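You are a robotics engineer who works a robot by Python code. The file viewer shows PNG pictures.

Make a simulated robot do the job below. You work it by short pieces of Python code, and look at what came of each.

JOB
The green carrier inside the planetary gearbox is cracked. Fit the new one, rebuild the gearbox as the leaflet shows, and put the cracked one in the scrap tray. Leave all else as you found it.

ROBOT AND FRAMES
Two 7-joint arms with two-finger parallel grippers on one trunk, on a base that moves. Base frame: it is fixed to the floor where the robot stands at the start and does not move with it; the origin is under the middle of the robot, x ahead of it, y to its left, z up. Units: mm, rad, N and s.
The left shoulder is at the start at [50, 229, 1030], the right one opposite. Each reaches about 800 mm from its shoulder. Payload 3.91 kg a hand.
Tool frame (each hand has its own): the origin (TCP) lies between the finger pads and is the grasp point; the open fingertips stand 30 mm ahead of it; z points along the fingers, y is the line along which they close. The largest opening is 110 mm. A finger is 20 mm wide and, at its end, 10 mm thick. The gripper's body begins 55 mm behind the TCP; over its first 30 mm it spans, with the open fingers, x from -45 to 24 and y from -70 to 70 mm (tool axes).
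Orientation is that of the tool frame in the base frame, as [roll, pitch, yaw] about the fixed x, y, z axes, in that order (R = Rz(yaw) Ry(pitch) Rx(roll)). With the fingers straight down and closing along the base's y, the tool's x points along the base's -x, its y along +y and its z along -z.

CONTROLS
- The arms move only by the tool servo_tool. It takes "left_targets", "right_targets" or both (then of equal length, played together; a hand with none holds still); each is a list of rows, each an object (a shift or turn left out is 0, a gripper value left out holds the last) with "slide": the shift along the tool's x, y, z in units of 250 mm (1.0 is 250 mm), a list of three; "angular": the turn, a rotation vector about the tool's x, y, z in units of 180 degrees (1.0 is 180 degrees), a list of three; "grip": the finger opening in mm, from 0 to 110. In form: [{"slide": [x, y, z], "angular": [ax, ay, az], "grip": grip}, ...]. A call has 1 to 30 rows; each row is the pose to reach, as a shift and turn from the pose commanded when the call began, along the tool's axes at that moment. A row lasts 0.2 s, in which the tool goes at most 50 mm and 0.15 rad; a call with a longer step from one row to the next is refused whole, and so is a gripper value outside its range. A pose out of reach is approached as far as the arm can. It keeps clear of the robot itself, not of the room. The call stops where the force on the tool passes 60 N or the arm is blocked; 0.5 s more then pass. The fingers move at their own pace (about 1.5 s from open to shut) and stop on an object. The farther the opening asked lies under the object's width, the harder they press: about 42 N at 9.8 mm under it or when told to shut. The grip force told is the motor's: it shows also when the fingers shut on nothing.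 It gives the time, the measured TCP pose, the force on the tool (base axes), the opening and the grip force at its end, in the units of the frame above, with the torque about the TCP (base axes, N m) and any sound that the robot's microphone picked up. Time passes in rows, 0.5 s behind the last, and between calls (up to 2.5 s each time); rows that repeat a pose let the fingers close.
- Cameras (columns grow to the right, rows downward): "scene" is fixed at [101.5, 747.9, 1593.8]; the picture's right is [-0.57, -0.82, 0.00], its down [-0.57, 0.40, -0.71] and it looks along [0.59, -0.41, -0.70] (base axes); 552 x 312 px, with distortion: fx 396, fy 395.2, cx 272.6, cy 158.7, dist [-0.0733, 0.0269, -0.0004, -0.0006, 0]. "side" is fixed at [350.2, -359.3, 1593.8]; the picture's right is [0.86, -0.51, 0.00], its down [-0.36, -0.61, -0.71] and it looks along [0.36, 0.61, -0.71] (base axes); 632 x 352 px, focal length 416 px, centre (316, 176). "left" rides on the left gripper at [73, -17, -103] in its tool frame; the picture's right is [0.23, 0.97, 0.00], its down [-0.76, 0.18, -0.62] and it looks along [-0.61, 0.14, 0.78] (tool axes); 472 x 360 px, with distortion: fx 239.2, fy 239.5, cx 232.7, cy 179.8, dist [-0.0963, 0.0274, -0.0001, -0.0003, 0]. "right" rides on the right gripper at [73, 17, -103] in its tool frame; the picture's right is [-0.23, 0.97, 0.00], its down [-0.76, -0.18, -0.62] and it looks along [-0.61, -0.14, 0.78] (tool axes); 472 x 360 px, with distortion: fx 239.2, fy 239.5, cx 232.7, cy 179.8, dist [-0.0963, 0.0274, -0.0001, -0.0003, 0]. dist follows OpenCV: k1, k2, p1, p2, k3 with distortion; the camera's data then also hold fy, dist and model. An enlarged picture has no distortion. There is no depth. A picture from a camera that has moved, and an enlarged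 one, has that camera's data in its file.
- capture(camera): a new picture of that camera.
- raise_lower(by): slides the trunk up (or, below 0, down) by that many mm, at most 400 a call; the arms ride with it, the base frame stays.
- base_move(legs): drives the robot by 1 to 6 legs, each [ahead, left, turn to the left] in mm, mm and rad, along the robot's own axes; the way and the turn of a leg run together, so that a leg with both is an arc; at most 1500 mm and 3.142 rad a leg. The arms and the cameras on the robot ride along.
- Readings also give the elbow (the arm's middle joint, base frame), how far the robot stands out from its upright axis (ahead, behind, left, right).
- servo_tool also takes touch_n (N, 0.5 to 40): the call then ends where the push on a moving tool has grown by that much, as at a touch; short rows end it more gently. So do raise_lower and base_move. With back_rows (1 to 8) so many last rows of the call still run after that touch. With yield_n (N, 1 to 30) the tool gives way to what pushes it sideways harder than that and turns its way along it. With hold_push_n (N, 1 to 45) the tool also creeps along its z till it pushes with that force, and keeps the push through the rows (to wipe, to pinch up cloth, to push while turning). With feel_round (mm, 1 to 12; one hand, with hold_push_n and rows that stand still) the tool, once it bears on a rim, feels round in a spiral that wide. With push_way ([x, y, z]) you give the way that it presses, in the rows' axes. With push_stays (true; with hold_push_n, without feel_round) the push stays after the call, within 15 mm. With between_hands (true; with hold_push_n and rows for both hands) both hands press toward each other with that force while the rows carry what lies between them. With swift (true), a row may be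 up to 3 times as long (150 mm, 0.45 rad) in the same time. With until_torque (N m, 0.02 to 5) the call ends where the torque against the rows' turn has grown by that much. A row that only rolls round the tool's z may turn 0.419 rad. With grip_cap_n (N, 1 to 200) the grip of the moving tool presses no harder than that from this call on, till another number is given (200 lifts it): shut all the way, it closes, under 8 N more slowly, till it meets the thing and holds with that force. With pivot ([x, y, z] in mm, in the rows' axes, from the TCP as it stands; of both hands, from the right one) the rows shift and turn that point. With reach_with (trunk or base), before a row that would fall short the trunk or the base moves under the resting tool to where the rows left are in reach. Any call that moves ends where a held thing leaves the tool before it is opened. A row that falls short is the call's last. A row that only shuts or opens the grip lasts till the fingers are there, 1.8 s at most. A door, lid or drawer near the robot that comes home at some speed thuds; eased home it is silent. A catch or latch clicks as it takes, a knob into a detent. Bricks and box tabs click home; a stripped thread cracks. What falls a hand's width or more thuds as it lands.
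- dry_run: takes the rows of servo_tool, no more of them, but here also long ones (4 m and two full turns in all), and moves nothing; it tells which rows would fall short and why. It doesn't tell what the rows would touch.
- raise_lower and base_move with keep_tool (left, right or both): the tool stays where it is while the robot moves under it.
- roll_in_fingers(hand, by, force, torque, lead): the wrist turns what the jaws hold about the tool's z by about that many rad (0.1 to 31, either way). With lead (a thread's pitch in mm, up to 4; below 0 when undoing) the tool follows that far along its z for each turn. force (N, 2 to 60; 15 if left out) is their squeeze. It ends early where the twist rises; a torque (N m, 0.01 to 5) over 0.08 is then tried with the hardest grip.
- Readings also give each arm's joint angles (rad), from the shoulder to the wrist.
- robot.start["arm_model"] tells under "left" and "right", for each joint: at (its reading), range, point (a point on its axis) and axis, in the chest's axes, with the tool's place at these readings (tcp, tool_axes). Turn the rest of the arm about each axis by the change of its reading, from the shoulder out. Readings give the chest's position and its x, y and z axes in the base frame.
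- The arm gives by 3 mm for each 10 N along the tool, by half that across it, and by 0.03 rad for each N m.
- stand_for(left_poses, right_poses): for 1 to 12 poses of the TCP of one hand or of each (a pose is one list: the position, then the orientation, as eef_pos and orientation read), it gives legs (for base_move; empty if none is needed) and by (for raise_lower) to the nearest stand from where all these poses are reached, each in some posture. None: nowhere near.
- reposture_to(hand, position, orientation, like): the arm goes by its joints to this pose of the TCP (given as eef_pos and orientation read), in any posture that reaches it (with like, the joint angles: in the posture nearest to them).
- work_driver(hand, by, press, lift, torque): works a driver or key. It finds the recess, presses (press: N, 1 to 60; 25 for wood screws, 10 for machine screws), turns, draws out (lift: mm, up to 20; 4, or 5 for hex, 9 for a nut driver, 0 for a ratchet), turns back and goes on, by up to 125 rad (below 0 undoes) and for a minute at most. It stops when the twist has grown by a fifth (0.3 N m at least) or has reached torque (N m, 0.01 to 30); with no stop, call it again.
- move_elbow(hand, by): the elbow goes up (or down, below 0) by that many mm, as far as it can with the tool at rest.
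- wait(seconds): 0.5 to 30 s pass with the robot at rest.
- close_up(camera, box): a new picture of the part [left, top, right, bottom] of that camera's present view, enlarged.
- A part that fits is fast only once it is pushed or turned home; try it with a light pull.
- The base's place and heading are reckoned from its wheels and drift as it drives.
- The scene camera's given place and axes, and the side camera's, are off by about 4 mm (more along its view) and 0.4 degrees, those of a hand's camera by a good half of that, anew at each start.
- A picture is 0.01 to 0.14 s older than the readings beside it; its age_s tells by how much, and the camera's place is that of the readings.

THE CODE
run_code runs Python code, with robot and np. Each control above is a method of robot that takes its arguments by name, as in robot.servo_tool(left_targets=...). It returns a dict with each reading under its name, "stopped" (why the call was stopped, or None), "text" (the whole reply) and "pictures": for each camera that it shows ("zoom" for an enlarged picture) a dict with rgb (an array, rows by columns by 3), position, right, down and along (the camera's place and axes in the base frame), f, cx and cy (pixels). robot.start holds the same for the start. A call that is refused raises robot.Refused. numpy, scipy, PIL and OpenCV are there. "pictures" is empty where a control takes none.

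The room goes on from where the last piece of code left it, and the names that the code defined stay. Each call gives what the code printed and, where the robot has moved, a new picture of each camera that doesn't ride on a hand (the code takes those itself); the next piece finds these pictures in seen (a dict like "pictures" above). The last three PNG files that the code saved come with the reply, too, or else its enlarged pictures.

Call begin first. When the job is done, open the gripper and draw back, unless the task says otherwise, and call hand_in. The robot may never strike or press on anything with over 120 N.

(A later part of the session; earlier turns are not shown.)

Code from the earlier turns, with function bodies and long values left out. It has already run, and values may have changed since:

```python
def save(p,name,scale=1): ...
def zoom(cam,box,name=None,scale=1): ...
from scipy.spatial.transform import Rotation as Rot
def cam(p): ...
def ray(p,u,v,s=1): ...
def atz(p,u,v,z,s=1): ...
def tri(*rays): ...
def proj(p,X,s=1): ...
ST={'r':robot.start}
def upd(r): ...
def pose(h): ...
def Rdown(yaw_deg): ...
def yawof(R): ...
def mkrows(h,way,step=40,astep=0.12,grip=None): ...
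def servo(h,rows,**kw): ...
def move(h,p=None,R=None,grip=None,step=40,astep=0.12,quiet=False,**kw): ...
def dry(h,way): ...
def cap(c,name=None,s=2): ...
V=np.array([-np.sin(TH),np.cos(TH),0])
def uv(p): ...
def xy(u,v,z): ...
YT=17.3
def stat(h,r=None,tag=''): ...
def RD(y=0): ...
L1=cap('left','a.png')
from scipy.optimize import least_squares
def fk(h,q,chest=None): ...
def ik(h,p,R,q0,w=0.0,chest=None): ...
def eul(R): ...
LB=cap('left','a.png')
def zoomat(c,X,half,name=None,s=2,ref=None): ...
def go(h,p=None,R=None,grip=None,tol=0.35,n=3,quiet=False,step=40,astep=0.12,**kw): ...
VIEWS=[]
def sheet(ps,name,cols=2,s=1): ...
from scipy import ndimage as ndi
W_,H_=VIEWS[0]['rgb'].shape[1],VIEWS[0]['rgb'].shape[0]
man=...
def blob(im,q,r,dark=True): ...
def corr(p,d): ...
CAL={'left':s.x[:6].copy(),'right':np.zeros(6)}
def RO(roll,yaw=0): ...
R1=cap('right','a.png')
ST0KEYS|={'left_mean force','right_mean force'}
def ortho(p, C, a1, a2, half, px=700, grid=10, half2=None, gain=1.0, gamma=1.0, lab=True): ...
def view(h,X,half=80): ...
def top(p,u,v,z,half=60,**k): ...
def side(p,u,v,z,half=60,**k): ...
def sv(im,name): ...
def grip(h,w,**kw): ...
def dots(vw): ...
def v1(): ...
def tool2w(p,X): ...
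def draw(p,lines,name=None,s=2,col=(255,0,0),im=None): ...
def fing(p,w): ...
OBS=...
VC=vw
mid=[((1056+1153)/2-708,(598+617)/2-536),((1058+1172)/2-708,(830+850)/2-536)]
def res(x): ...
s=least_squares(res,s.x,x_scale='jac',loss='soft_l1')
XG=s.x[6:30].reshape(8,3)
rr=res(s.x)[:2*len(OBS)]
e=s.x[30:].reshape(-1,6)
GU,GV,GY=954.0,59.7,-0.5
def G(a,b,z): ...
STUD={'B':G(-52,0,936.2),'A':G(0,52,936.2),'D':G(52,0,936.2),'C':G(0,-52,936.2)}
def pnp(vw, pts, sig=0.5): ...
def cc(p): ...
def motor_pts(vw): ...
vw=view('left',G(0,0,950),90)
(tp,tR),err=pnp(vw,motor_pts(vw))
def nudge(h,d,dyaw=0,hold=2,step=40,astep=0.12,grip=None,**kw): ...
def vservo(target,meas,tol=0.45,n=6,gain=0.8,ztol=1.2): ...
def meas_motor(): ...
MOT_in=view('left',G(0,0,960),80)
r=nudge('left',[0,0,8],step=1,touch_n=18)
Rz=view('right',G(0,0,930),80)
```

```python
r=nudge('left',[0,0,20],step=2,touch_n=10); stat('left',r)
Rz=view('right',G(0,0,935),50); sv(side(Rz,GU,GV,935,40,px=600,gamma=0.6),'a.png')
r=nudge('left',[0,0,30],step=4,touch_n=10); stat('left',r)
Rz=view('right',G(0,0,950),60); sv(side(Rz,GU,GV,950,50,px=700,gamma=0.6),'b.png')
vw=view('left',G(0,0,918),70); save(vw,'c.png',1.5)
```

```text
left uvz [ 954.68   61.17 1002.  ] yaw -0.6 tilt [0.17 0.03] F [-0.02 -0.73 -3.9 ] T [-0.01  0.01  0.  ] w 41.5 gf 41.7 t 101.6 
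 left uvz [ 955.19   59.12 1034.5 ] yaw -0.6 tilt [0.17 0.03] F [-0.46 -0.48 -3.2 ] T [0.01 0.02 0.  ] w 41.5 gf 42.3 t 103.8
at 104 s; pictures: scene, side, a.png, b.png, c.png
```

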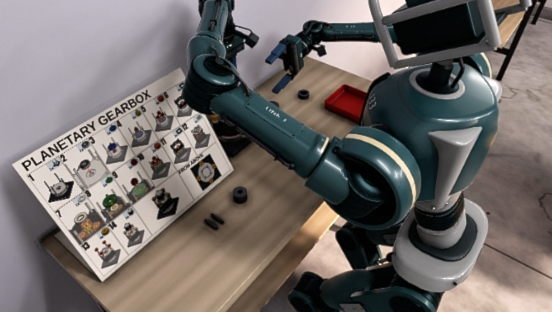

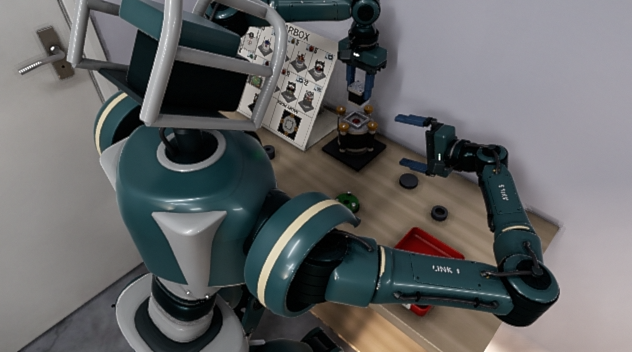

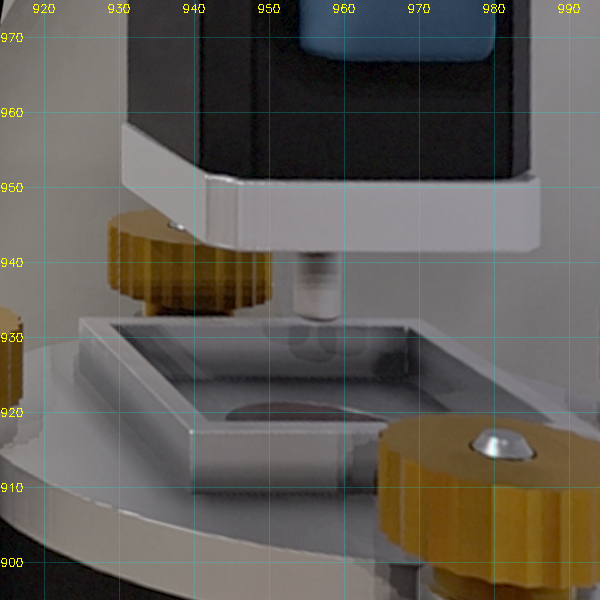

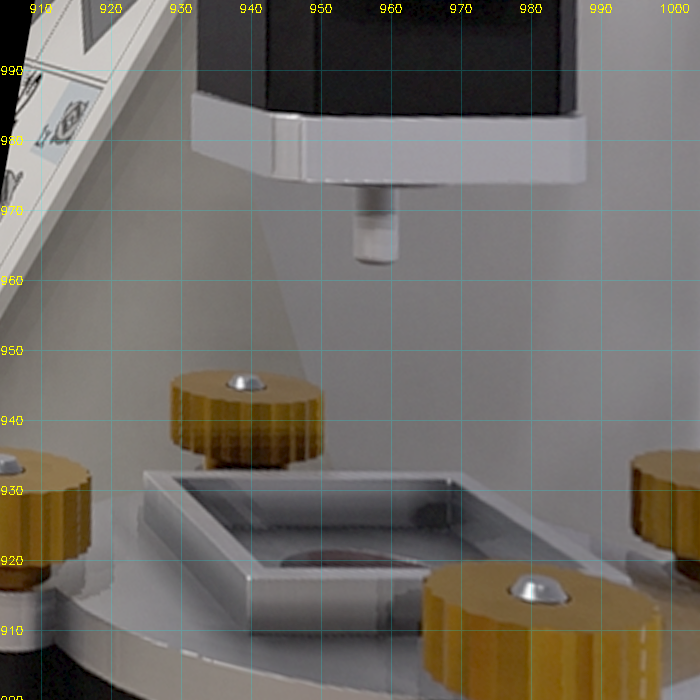

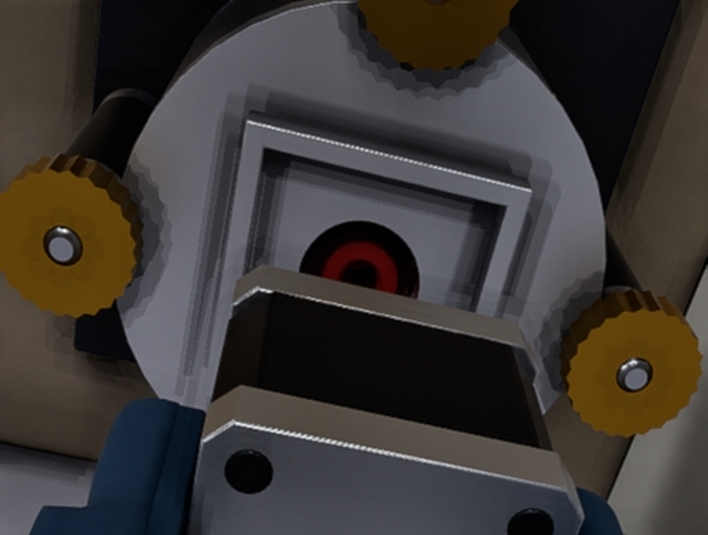

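```python
go('left',xy(810,60,1034),RD(0),n=0)
go('left',xy(815,170,1000),RD(0),n=0)
T1=view('left',xy(778,219,845),60)
go('left',xy(812,240,980),RD(0),n=0)
T2=view('left',xy(778,219,845),60)
sheet([top(cc(T1),778,219,845,35,px=500,gamma=0.6),top(cc(T2),778,219,845,35,px=500,gamma=0.6)],'a.png')
```

```text
left uvz [ 808.69   58.88 1038.  ] yaw -0.1 tilt [ 0.06 -0.03] F [-0.38  0.12 -3.1 ] T [-0.02 -0.02  0.02] w 41.5 gf 42.1 t 105.2 
 left uvz [814.29 170.67 998.9 ] yaw 0.3 tilt [-0.4   0.09] F [ 0.15  0.16 -3.9 ] T [ 0.02  0.02 -0.01] w 41.5 gf 41.3 t 106.4 
 left uvz [810.63 241.99 978.3 ] yaw 0.1 tilt [ 0.   -0.21] F [-0.89  0.17 -3.6 ] T [-0.   -0.01  0.02] w 41.5 gf 41.7 t 107.3
at 107 s; pictures: scene, side, a.png
```

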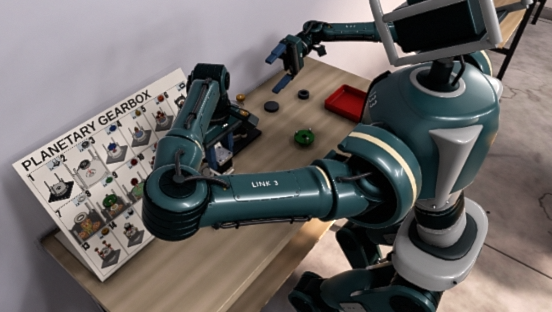

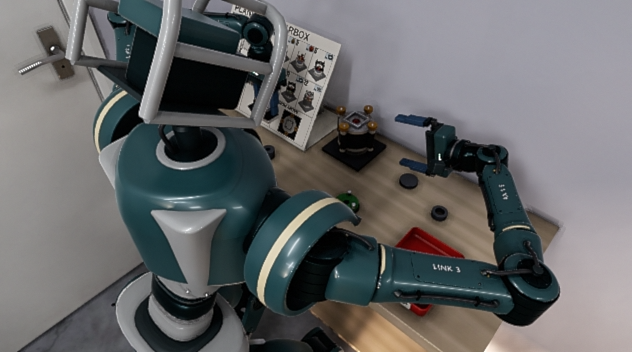

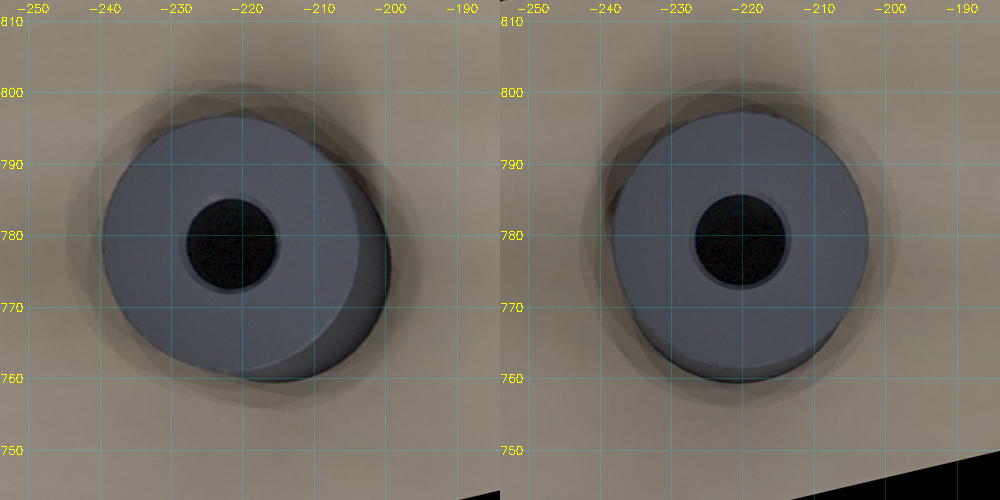

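```python
go('left',xy(779.5,220.5,935),RD(0),n=2,tol=0.8)
r=move('left',xy(779.5,220.5,893),RD(0),step=2,touch_n=4)
r=upd(robot.wait(seconds=0.5)); stat('left',r)
zoom('scene',[205,150,275,210],'a.png')
```

```text
left uvz [779.82 220.06 934.1 ] yaw 0.2 tilt [-0.06 -0.26] F [ 0.65  0.74 -3.3 ] T [ 0.04 -0.02  0.01] w 41.5 gf 42.1 t 109.4 
 left uvz [778.61 220.22 902.8 ] yaw 0.2 tilt [-0.06 -0.15] F [ 0.47  0.17 -2.3 ] T [ 0.01 -0.01 -0.01] w 41.5 gf 41.9 t 113.7 STOP:stopped in row 19 (left hand): the force on the tool changed by as much as was asked; the commanded pose now lies on the row's line, as far along as the tool got
   >> stopped in row 19 (left hand): the force on the tool changed by as much as was asked; the commanded pose now lies on the row's line, as far along as the tool got
 left uvz [778.61 220.22 902.8 ] yaw 0.2 tilt [-0.06 -0.15] F [ 0.44  0.39 -2.8 ] T [ 0.01 -0.01  0.02] w 41.5 gf 41.6 t 114.2
at 114 s; pictures: scene, side, a.png
```

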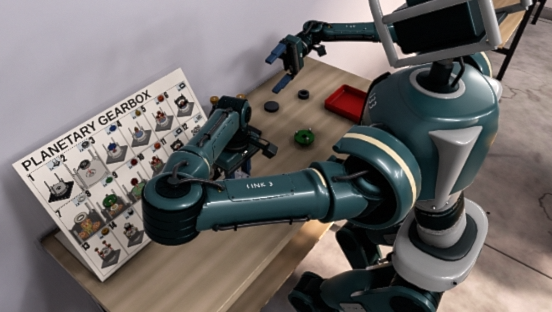

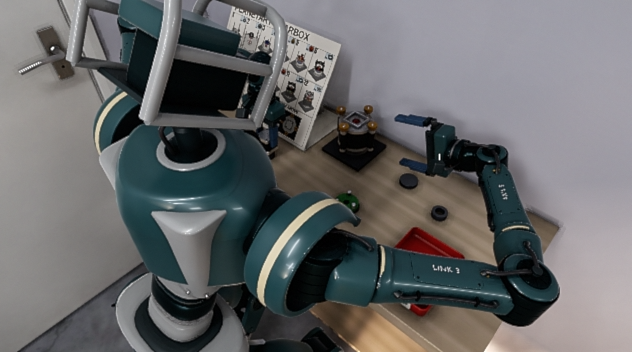

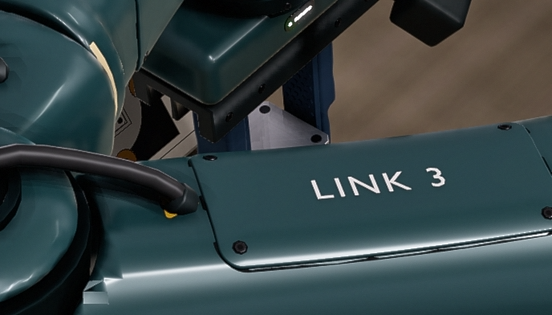

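```python
def stat(h,r=None,tag=''):
    s=ST['r']; p,R=pose(h)
    F=s.get(h+'_force') if not (r and h+'_mean force' in r) else r[h+'_mean force']
    print(tag,h,'uvz',uv(p),'yaw %.1f'%(yawof(R)-YT),'tilt',np.degrees(uv(R[:,2])[:2]),'F',uv(F),'T',uv(s[h+'_wrist_torque']),'w',s[h+'_gripper_width'],'gf',s[h+'_finger_force'],'t',s['clock'])
    if r:
        for ln in r['text'].split('\n'):
            k=ln.split(':')[0]
            if k not in ST0KEYS and 'joints allow' not in k and 'stops so far' not in k: print('   >>',ln[:230].replace('; the commanded pose now lies on the row\'s line, as far along as the tool got','').replace('the force on the tool changed by as much as was asked','touch'))
r=nudge('left',[0,0,-1]); stat('left',r)
MOTOR_REST=pose('left')
r=grip('left',66); stat('left',r)
go('left',xy(779,220.3,960),RD(0),n=0,step=15)
vw=view('left',xy(779,220,890),70); save(vw,'a.png')
```

```text
left uvz [778.52 220.25 902.8 ] yaw 0.2 tilt [ 0.   -0.15] F [-0.21 -0.02  0.13] T [ 0.04 -0.02  0.  ] w 41.5 gf 41.9 t 114.8
 left uvz [778.76 220.7  901.  ] yaw 0.1 tilt [ 0.06 -0.21] F [-0.08 -0.19  0.2 ] T [-0.01  0.01  0.  ] w 65.4 gf 0.0 t 116.0
 left uvz [779.11 220.8  961.6 ] yaw 0.2 tilt [-0.23  0.09] F [-0.28 -0.05  0.6 ] T [ 0.   -0.03 -0.04] w 65.4 gf 0.1 t 117.3
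at 117 s; pictures: scene, side, a.png
```

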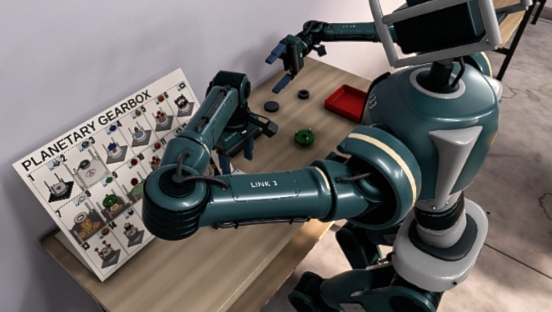

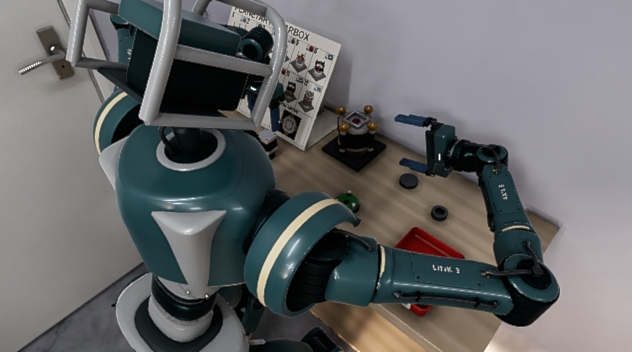

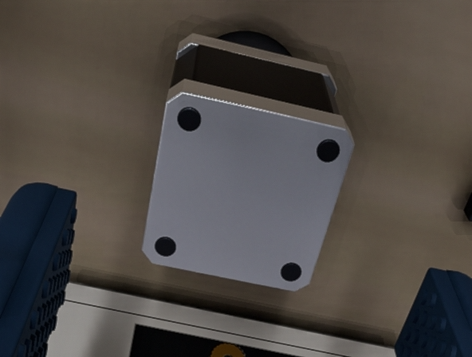

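```python
go('left',xy(800,60,1010),RD(0),n=0,grip=110)
go('left',xy(945,55,1010),RD(0),n=0)
LV1=view('left',G(0,0,925),100)
LF1=cap('left'); LF1['pose']=pose('left'); LF1['hand']='left'
Rz=view('right',G(0,0,915),75)
RF=cap('right'); RF['pose']=pose('right'); RF['hand']='right'
sv(top(cc(LV1),GU,GV,936.2,70,px=900,gamma=0.8),'a.png')
save(Rz,'b.png',2)
Rz2=view('right',xy(930,165,950),110); save(Rz2,'c.png',2)
```

```text
left uvz [ 799.8    57.56 1009.8 ] yaw 0.2 tilt [0.06 0.44] F [ 0.4  -0.87 -0.1 ] T [-0.02 -0.04  0.03] w 109.6 gf 0.1 t 118.8
 left uvz [ 944.71   59.77 1010.8 ] yaw -0.4 tilt [0.4  0.03] F [ 0.11 -0.08  0.  ] T [-0.04  0.01  0.03] w 109.6 gf 0.0 t 120.5
at 120 s; pictures: scene, side, a.png, b.png, c.png
```

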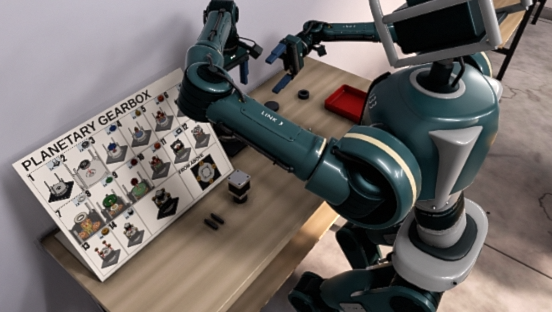

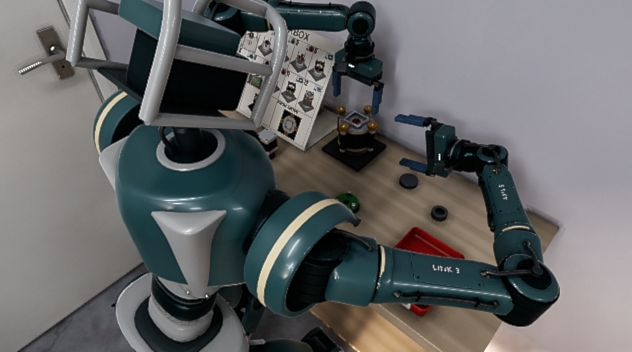

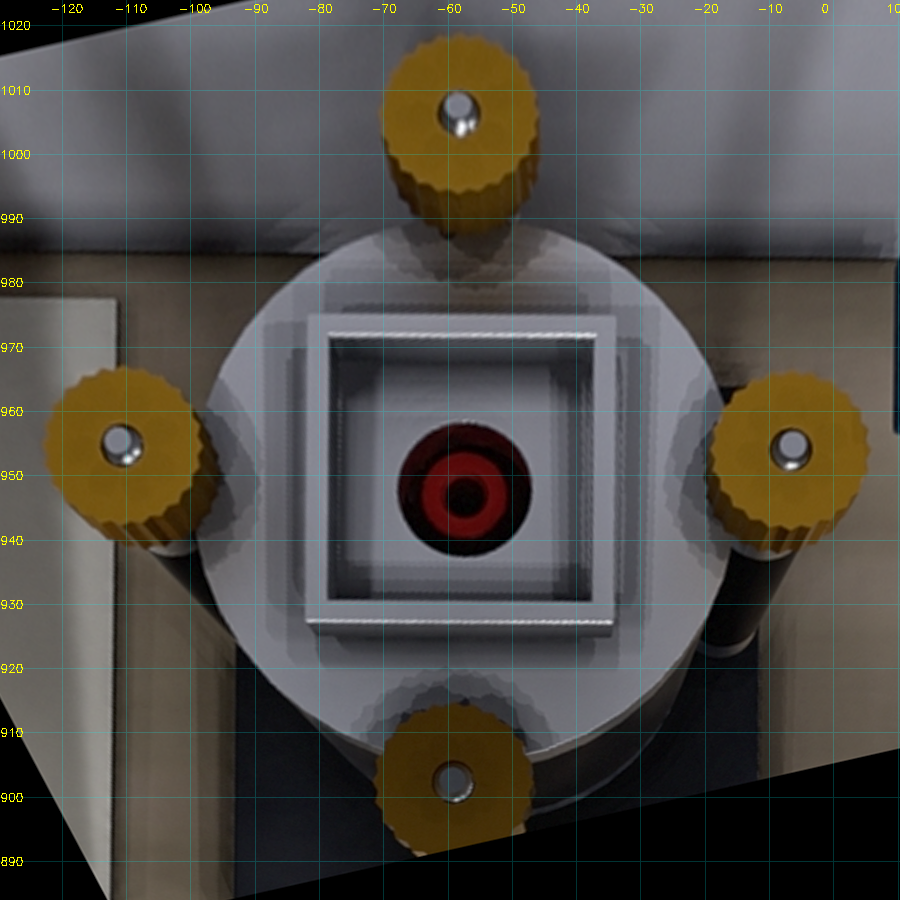

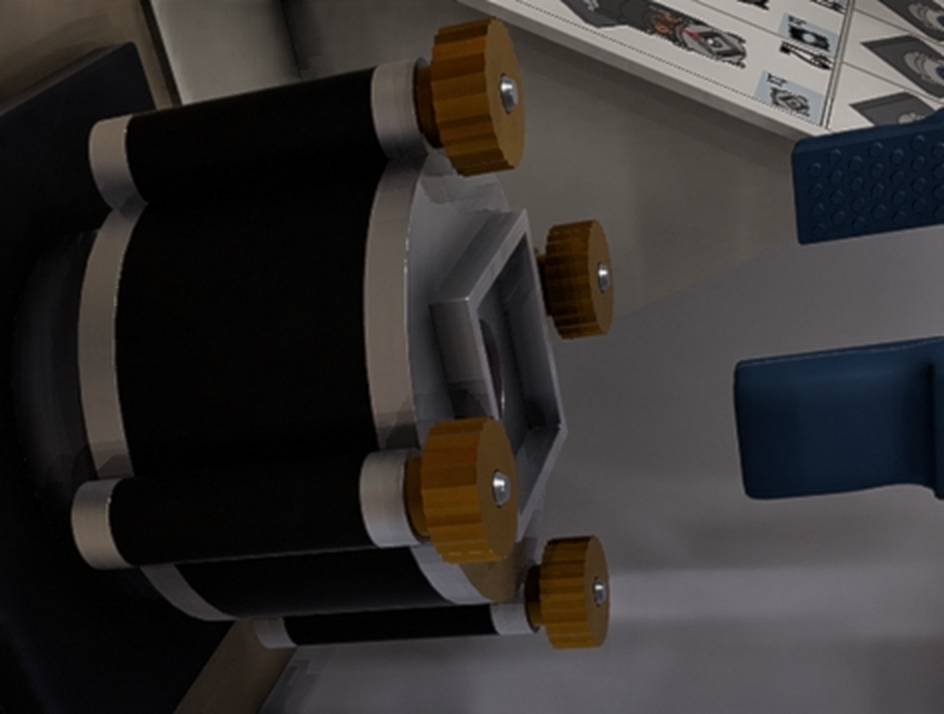

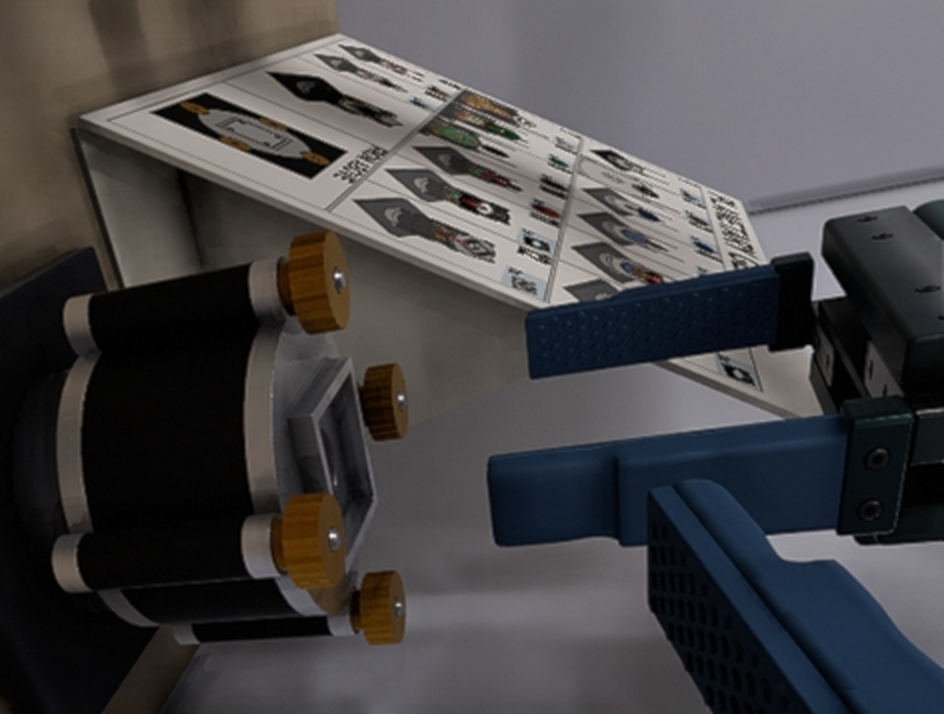

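```python
def S2(q,s=2): return (np.array(q,float)+0.5)/s-0.5
def pnp(vw,pts,sig=0.5,sp=1.5,sr=0.0015):
    d=CAL[vw['hand']]
    def f(e):
        c=corr(vw,d+e); return np.concatenate([((proj(c,X)[0]-q)/sig) for X,q in pts]+[e[:3]/sp,e[3:]/sr])
    s_=least_squares(f,np.zeros(6),x_scale=[1,1,1,.002,.002,.002]); e=s_.x
    vw['e']=e; P,R=vw['pose']; Rn=R@Rot.from_rotvec(e[3:]).as_matrix()
    cpos=np.array(corr(vw,d+e)['position']); ct=R.T@(np.array(vw['position'])-P)+d[:3]
    vw['true']=(cpos-Rn@ct,Rn)
    return vw['true'],np.abs(s_.fun[:2*len(pts)]).max()*sig
print(pnp(Rz,[(STUD['B'],S2((510,93))),(STUD['A'],S2((605,276))),(STUD['C'],S2((503,488))),(STUD['D'],S2((602,591)))],sp=3,sr=0.005)[1],Rz['e'][:3],np.degrees(Rz['e'][3:]))
CAL['right']=Rz.pop('e')
def atplane(p,q,n,c,s=1):
    o,d=ray(p,*q,s); return o+d*(c-o@n)/(d@n)
c=cc(Rz)
# frame corner (-u,-v) top
kk=900/140
def t2w(q,u,v,z,half,px): k=px/(2*half); return xy(u+half-(q[1]+0.5)/k,v+half-(q[0]+0.5)/k,z)
def rayw(p,X): o=np.array(p['position']); d=X-o; return o,d/np.linalg.norm(d)
print(pnp(LV1,[(STUD[k],proj(cc(LV1),t2w(q,GU,GV,936.2,70,900))[0]) for k,q in [('B',(453,781)),('A',(118,440)),('D',(458,104)),('C',(793,445))]])[1],LV1['e'])
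L0=corr(LV1,CAL['left'])
def lray(q): return ray(cc(LV1),*proj(L0,t2w(q,GU,GV,936.2,70,900))[0])
for n,ql,qr in [('frame -u-v',(612,622),(467,299)),('frame -u+v',(306,619),(525,211)),('frame +u+v',(309,314),(566,430))]:
    X,e=tri(lray(ql),ray(c,*qr,2)); print(n,uv(X),e)
for o in (L1,LB): 
    o['pose']=None
print('leaflet bottom',uv(tri(ray(L1,518,162,2),ray(cc(Rz2),78,122,2))[0]),uv(tri(ray(LB,684,33,2),ray(cc(Rz2),78,122,2))[0]))
R1['pose']=pose('right');R1['hand']='right'
for q in [(726,198),(560,118),(358,45)]: 
    print('edge on v=161',uv(atplane(cc(R1),q,V,161,2)))
# leaflet edge plane from LB
o,d1=ray(LB,684,33,2);_,d2=ray(LB,746,400,2); n=np.cross(d1,d2)
for q in [(726,198),(560,118),(358,45)]: print('edge tri',uv(atplane(cc(R1),q,n,o@n,2)))
print('table back edge',[uv(atz(cc(LV1),*proj(L0,t2w(q,GU,GV,936.2,70,900))[0],817)) for q in [(50,251),(800,257)]])
sv(side(c,902,GV,925,22,px=600,gamma=0.6,grid=2),'a.png')
zoom('side',[325,15,405,115],'b.png',2)
zoom('scene',[200,0,300,100],'c.png',2)
```

```text
0.26241225577769 [ 3.05  1.5  -1.58] [-0.21 -0.1   0.04]
0.30515633276593235 [ 0.13  1.09  1.79 -0.    0.    0.  ]
frame -u-v [929.11  35.21 928.05] [0.11, 0.11]
frame -u+v [929.61  84.57 927.99] [0.08, 0.08]
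frame +u+v [978.37  84.07 928.1 ] [0.23, 0.23]
leaflet bottom [854.24 161.7  822.19] [854.42 162.48 822.23]
edge on v=161 [1004.54  161.   1082.74]
edge on v=161 [930.79 161.   965.95]
edge on v=161 [854.2  161.   826.36]
edge tri [1011.91  178.34 1086.01]
edge tri [931.65 164.75 965.49]
edge tri [854.21 161.45 826.15]
table back edge [array([1060.91,  176.3 ,  817.  ]), array([1059.21,  -18.55,  817.  ])]
at 120 s; pictures: a.png, b.png, c.png
```

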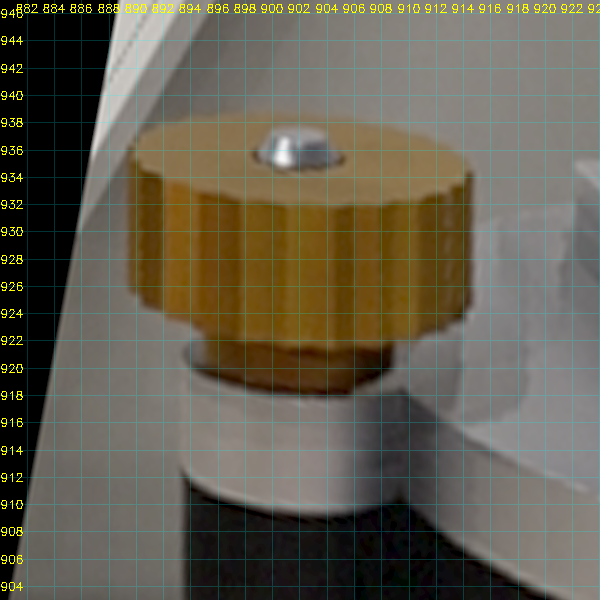

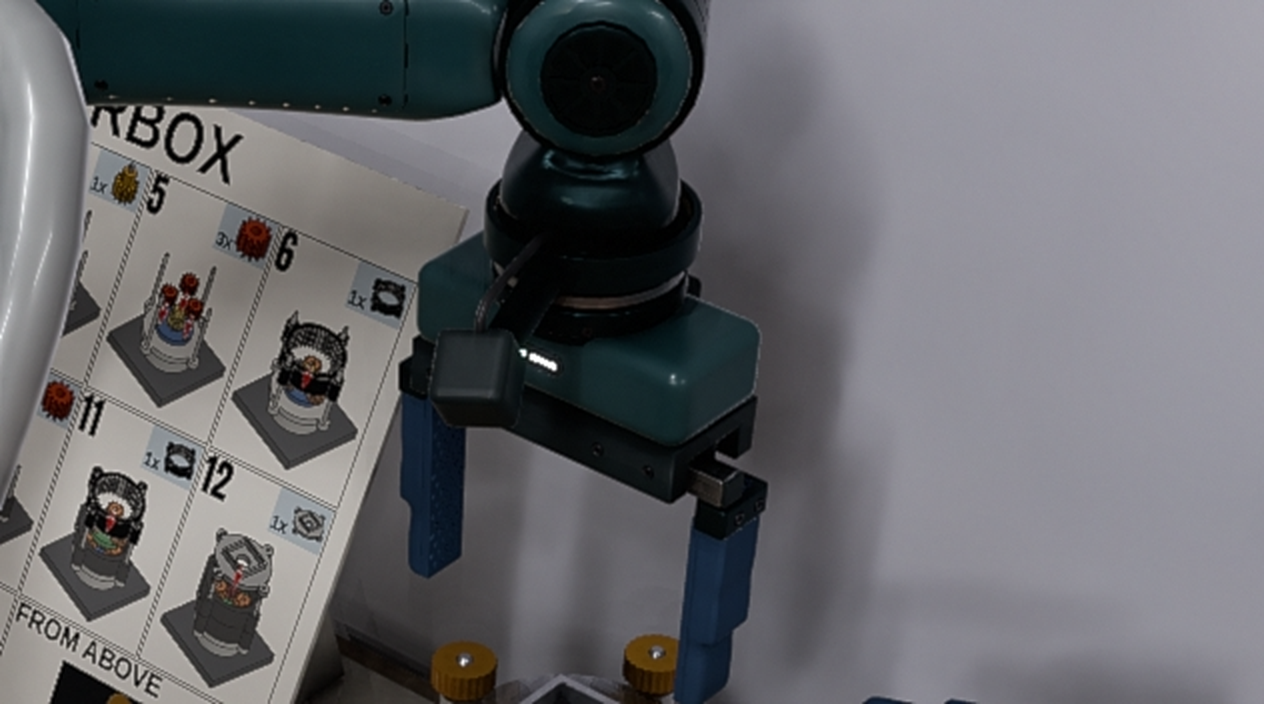

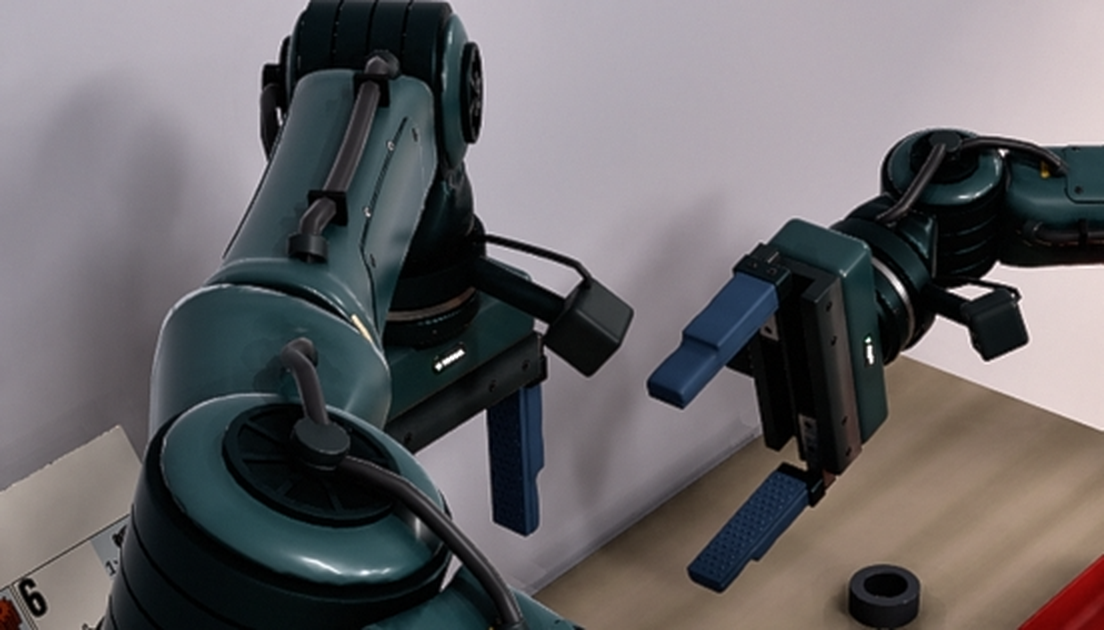

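```python
c=cc(R1)
for q in [(700,92),(900,66)]:
    print('room corner',uv(atplane(c,q,V,838,2)))
c=cc(LF1); P,R=LF1['pose']
for q in [(110,385),(820,492),(15,500),(888,603),(30,530),(880,618)]:
    print('body',R.T@(atplane(c,q,R[:,0],P@R[:,0]+24,2)-P))
def orange(im):
    f=im.astype(float); return (f[...,0]-f[...,2])/(f[...,0]+f[...,2]+10)
def find_hole(c,X,half=11,px=220):
    X=np.array(X,float)
    for it in range(2):
        q=uv(X); im=top(c,q[0],q[1],q[2],half,px=px,grid=0); k=px/(2*half)
        o=ndi.gaussian_filter(orange(im),1.0); m=o<0.27
        lab,n=ndi.label(m); best=None
        for i in range(1,n+1):
            a=(lab==i)
            if a[0].any() or a[-1].any() or a[:,0].any() or a[:,-1].any(): continue
            a=ndi.binary_fill_holes(a); ar=a.sum()/k/k
            if 18<ar<48: best=a
        if best is None: return None
        yy,xx=ndi.center_of_mass(best); X=t2w((xx,yy),q[0],q[1],q[2],half,px)
    return X
NUTZ={k:935.0 for k in 'ABCD'}
def nut_pts(vw):
    c=corr(vw,CAL[vw['hand']]); out=[]
    for k,z in NUTZ.items():
        if z is None: continue
        X=STUD[k].copy(); X[2]=z; Y=find_hole(c,X)
        if Y is not None: out.append((X,proj(c,Y)[0]))
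    return out
pts=nut_pts(LV1); print(len(pts)); e0=LV1['e'].copy(); print(pnp(LV1,pts)[1],LV1['e'],e0)
grip('left',36)
go('left',G(-52,0,985),RD(GY),n=0)
def meas_nuts(X,half=110):
    vw=view('left',X,half); pts=nut_pts(vw); meas_nuts.vw=vw; meas_nuts.n=len(pts)
    assert pts
    return pnp(vw,pts)[0]
vservo(G(-52,0,975),lambda:meas_nuts(G(-30,0,935),130),n=3); print(meas_nuts.n)
save(meas_nuts.vw,'a.png')
```

```text
room corner [1076.54  838.   1149.37]
room corner [1081.78  838.   1470.61]
body [ 24.   -54.08 -57.06]
body [ 24.    53.21 -56.26]
body [ 24.   -53.94 -74.69]
body [ 24.    52.3  -74.65]
body [ 24.   -50.57 -77.53]
body [ 24.    49.13 -76.82]
4
0.4961666194824943 [ 0.04  1.13  1.4  -0.    0.    0.  ] [ 0.13  1.09  1.79 -0.    0.    0.  ]
 left uvz [902.69  59.03 983.9 ] yaw -0.5 tilt [-0.06  0.09] F [-0.16 -0.18  0.07] T [0.05 0.   0.01] w 35.7 gf 0.2 t 123.3
  vs [901.89  60.62 982.87] err [ 0.11 -0.46 -7.87]
  vs [902.21  60.   976.53] err [-0.21  0.15 -1.53]
  vs [900.64  59.06 976.83] err [ 1.37  1.09 -1.83]
1
at 125 s; pictures: scene, side, a.png
```

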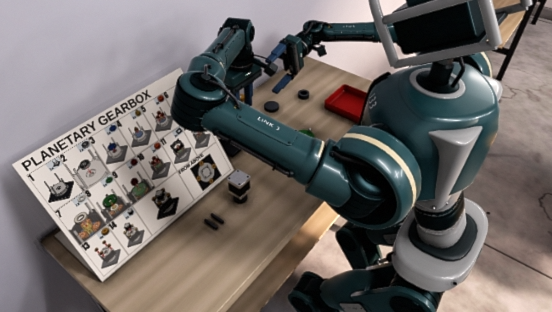

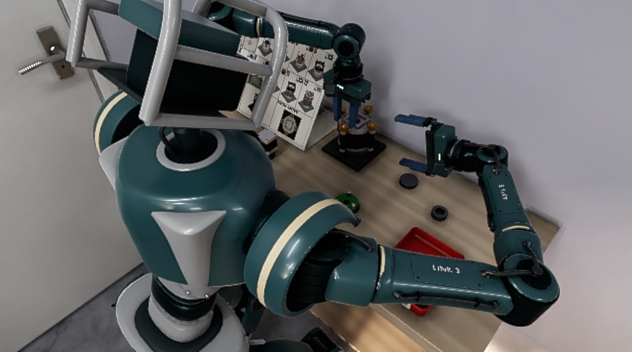

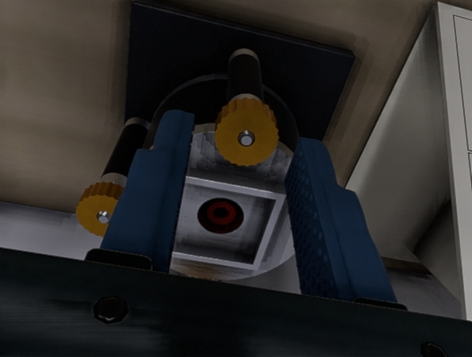

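```python
r=nudge('left',[0,0,0]); 
tp,tR=meas_nuts(G(-40,0,935),70)
r=nudge('left',G(-52,0,960)-tp,step=3,touch_n=6); stat('left',r)
vservo(G(-52,0,960),lambda:meas_nuts(G(-52,0,935),50),n=4,tol=0.6)
def rside(u,v,z,half,name=None,px=600,grid=5,gamma=0.6):
    ref=cap('right'); q=proj(ref,np.array([xy(u,v,z),xy(u,v,z+half)])); hp=np.linalg.norm(q[1]-q[0])*1.6
    vw=zoomat('right',xy(u,v,z),max(hp,25),ref=ref); vw['pose']=pose('right'); vw['hand']='right'; rside.vw=vw
    im=side(cc(vw),u,v,z,half,px=px,grid=grid,gamma=gamma)
    if name: sv(im,name)
    return im
i1=rside(902,GV,935,30)
r=grip('left',0); stat('left',r)
for k in range(4):
    r=nudge('left',[0,0,0],dyaw=3,hold=1); stat('left',r)
i2=rside(902,GV,935,30)
sheet([i1,i2],'a.png')
```

```text
left uvz [904.07  56.4  959.  ] yaw -0.5 tilt [-0.06  0.09] F [-0.11 -0.1  -0.08] T [ 0.    0.   -0.02] w 35.7 gf 0.0 t 127.2
  vs [903.39  56.2  958.57] err [-1.39  3.95  1.43]
  vs [901.9   59.41 960.68] err [ 0.1   0.74 -0.68]
  vs [900.4   60.04 958.84] err [1.61 0.12 1.16]
  vs [902.34  59.52 961.67] err [-0.34  0.63 -1.67]
 left uvz [902.88  59.29 961.6 ] yaw -0.5 tilt [-0.06 -0.03] F [ 0.09 -0.48 -0.14] T [-0.04  0.02  0.02] w 23.2 gf 41.7 t 130.5
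 left uvz [902.91  59.38 961.6 ] yaw 2.3 tilt [-0.06 -0.04] F [ 0.   0.  -0.1] T [-0.02  0.01 -0.08] w 23.2 gf 41.9 t 131.0
 left uvz [902.91  59.38 961.6 ] yaw 5.5 tilt [ 0.   -0.03] F [-0.25 -0.13 -0.4 ] T [ 0.01 -0.   -0.09] w 23.2 gf 42.3 t 131.6
 left uvz [902.91  59.38 961.6 ] yaw 8.4 tilt [ 0.   -0.03] F [-1.9  -1.71 -0.5 ] T [ 0.02 -0.03 -0.1 ] w 23.2 gf 42.2 t 132.1
 left uvz [902.94  59.48 961.7 ] yaw 11.3 tilt [-0.11 -0.06] F [-2.37 -1.88  0.4 ] T [-0.01 -0.03 -0.08] w 23.2 gf 41.7 t 132.6
at 133 s; pictures: scene, side, a.png
```

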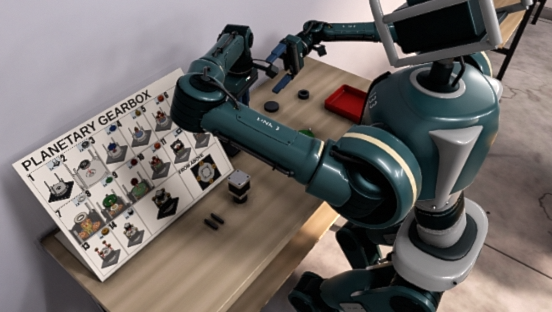

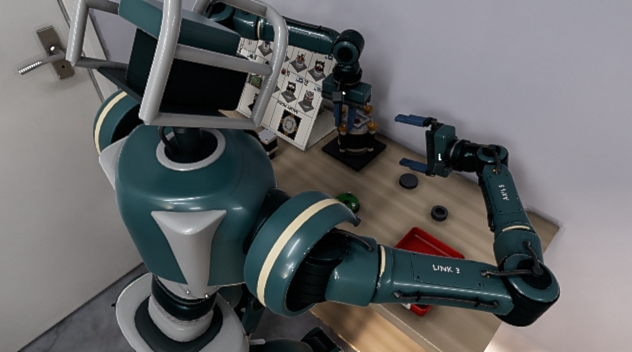

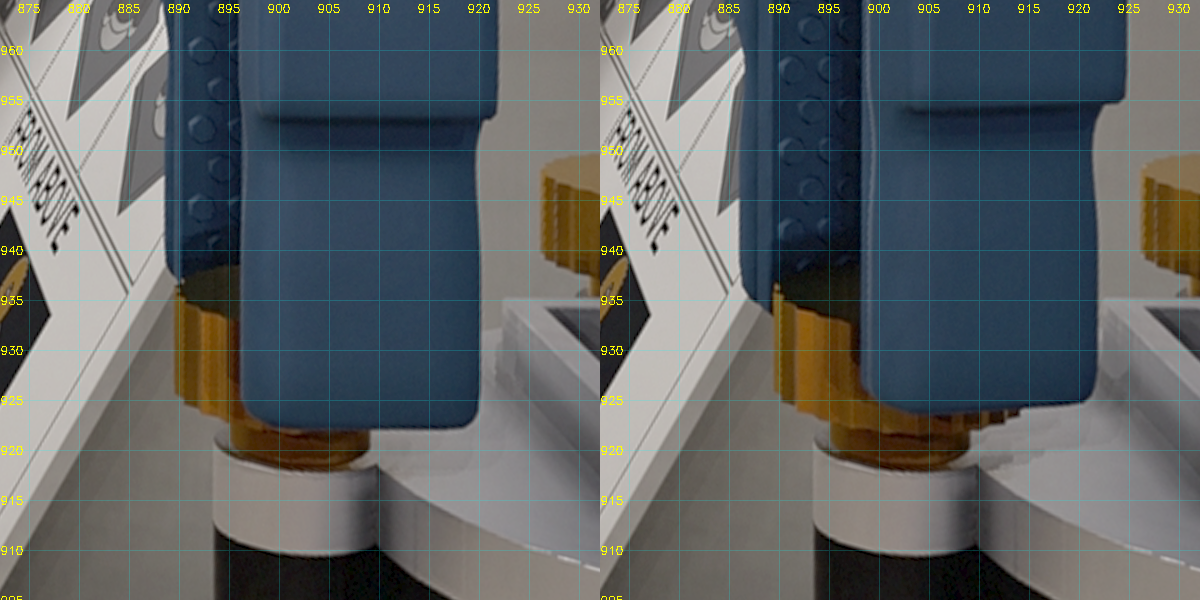

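```python
r=grip('left',33)
nudge('left',[0,0,-1.5]); stat('left')
t0=ST['r']['clock']
r=upd(robot.roll_in_fingers(hand='left',by=-6.28,force=25,lead=-1.0)); stat('left',r); print(ST['r']['clock']-t0, ST['r']['left_joint angles'])
i2=rside(902,GV,930,20,'a.png',grid=2)
```

```text
left uvz [904.94  60.53 960.  ] yaw 12.0 tilt [-0.16 -0.07] F [ 0.59 -0.81 -1.6 ] T [ 0.01  0.01 -0.05] w 33.4 gf 0.0 t 134.3
 left uvz [902.36  59.66 961.5 ] yaw 3.8 tilt [-0.07  0.26] F [ 0.21  0.17 -0.11] T [-0.02  0.03  0.01] w 37.6 gf 0.1 t 165.8
   >> fingers rolled: -6.283
   >> strokes: 4
31.5 [1.599, 0.363, -1.41, 1.545, 1.592, -1.747, 1.26]
at 166 s; pictures: scene, side, a.png
```

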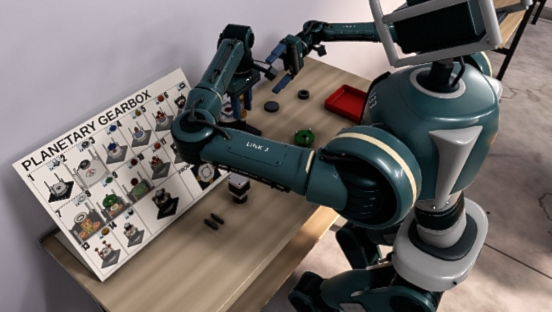

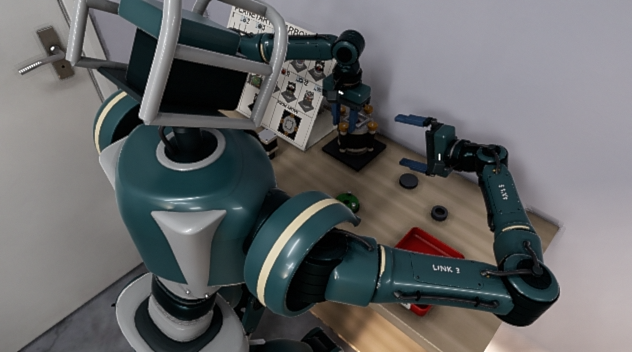

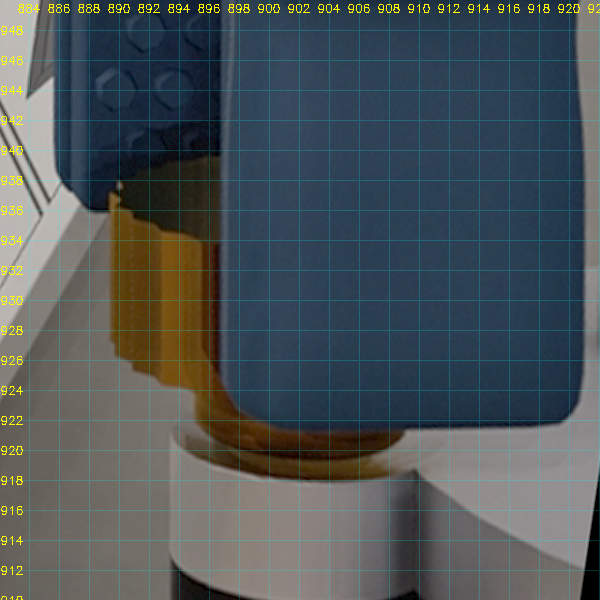

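```python
r=upd(robot.roll_in_fingers(hand='left',by=-25.1,force=25,lead=-1.0)); stat('left',r); print(ST['r']['left_joint angles'])
i2=rside(902,GV,932,20,'a.png',grid=2)
```

```text
left uvz [902.74  59.86 964.4 ] yaw 84.3 tilt [-0.48  0.16] F [-0.18  0.03 -0.03] T [ 0.    0.01 -0.02] w 37.6 gf 0.1 t 235.9
   >> fingers rolled: -17.104
   >> strokes: 6
[1.351, 0.276, -1.059, 1.534, 1.326, -2.009, 2.63]
at 236 s; pictures: scene, side, a.png
```

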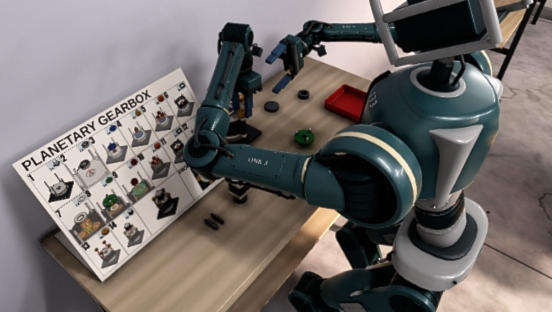

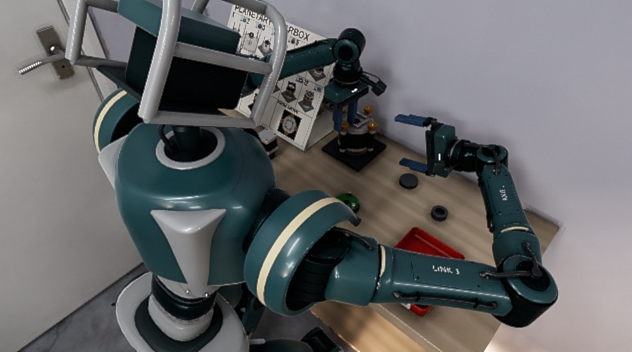

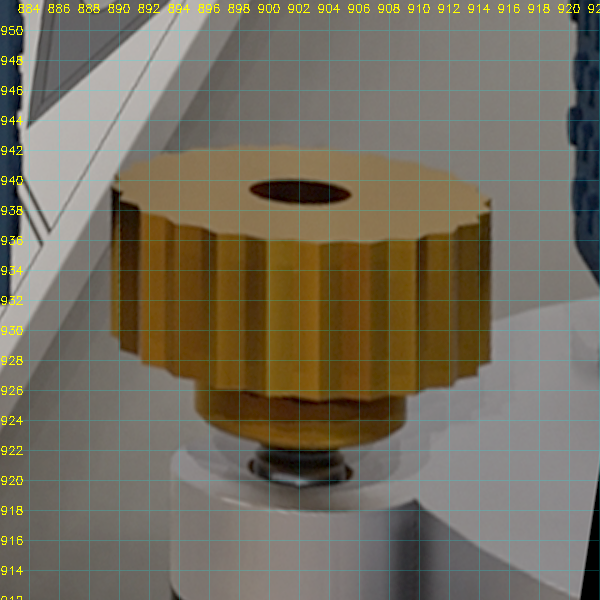

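```python
print(uv(ST['r']['left_elbow']))
nudge('left',[0,0,25],step=8)
r=upd(robot.move_elbow(hand='left',by=130)); stat('left',r); print(uv(ST['r']['left_elbow']),ST['r']['left_joint angles'])
def rollrows(a0,a1,dz=0,grip=None):
    n=max(1,int(np.ceil(abs(a1-a0)/22.)))
    out=[]
    for i in range(1,n+1):
        row={'slide':[0,0,float(-dz/250)],'angular':[0,0,float(-(a0+(a1-a0)*i/n)/180)]}
        out.append(row)
    return out
def spin(dyaw,hold=2,**kw):
    rows=rollrows(0,dyaw); return servo('left',rows+[rows[-1]]*hold,**kw)
def yaw(h='left'): return (yawof(pose(h)[1])-YT+180)%360-180
spin(-50-yaw()); 
NUTZ['B']=939.2
go('left',G(-52,0,975),RD(-50),n=0,step=8)
def meas_one(k,half=45):
    X=STUD[k].copy(); X[2]=NUTZ[k]
    vw=view('left',X,half); c=cc(vw); Y=find_hole(c,X); meas_one.vw=vw
    if Y is None: raise RuntimeError('no hole')
    P,R=vw['pose']; return P+(X-Y),R
vservo(G(-52,0,962),lambda:meas_one('B'),n=5,tol=0.6,ztol=1.5)
save(meas_one.vw,'a.png')
```

```text
[ 775.32  300.12 1034.7 ]
 left uvz [903.43  60.06 989.7 ] yaw 84.3 tilt [-0.59  0.17] F [ 0.29 -0.41 -0.5 ] T [ 0.03  0.   -0.01] w 37.6 gf 0.2 t 238.8
[ 758.17  322.74 1194.1 ] [1.951, 0.342, -1.808, 1.51, 1.941, -1.501, 2.59]
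 left uvz [902.3   58.11 974.4 ] yaw -49.6 tilt [-0.11 -0.1 ] F [ 0.28  0.34 -0.26] T [-0.01 -0.04  0.  ] w 37.6 gf 0.1 t 241.7
Traceback (most recent call last):
  File "code42", line 23, in <module>
    vservo(G(-52,0,962),lambda:meas_one('B'),n=5,tol=0.6,ztol=1.5)
    ~~~~~~^^^^^^^^^^^^^^^^^^^^^^^^^^^^^^^^^^^^^^^^^^^^^^^^^^^^^^^^
  File "code31", line 10, in vservo
    tp,tR=meas(); d=np.array(target)-tp
          ~~~~^^
  File "code42", line 23, in <lambda>
    vservo(G(-52,0,962),lambda:meas_one('B'),n=5,tol=0.6,ztol=1.5)
                               ~~~~~~~~^^^^^
  File "code42", line 21, in meas_one
    if Y is None: raise RuntimeError('no hole')
                  ^^^^^^^^^^^^^^^^^^^^^^^^^^^^^
RuntimeError: no hole
at 242 s; pictures: scene, side, 308_zoom.png
```

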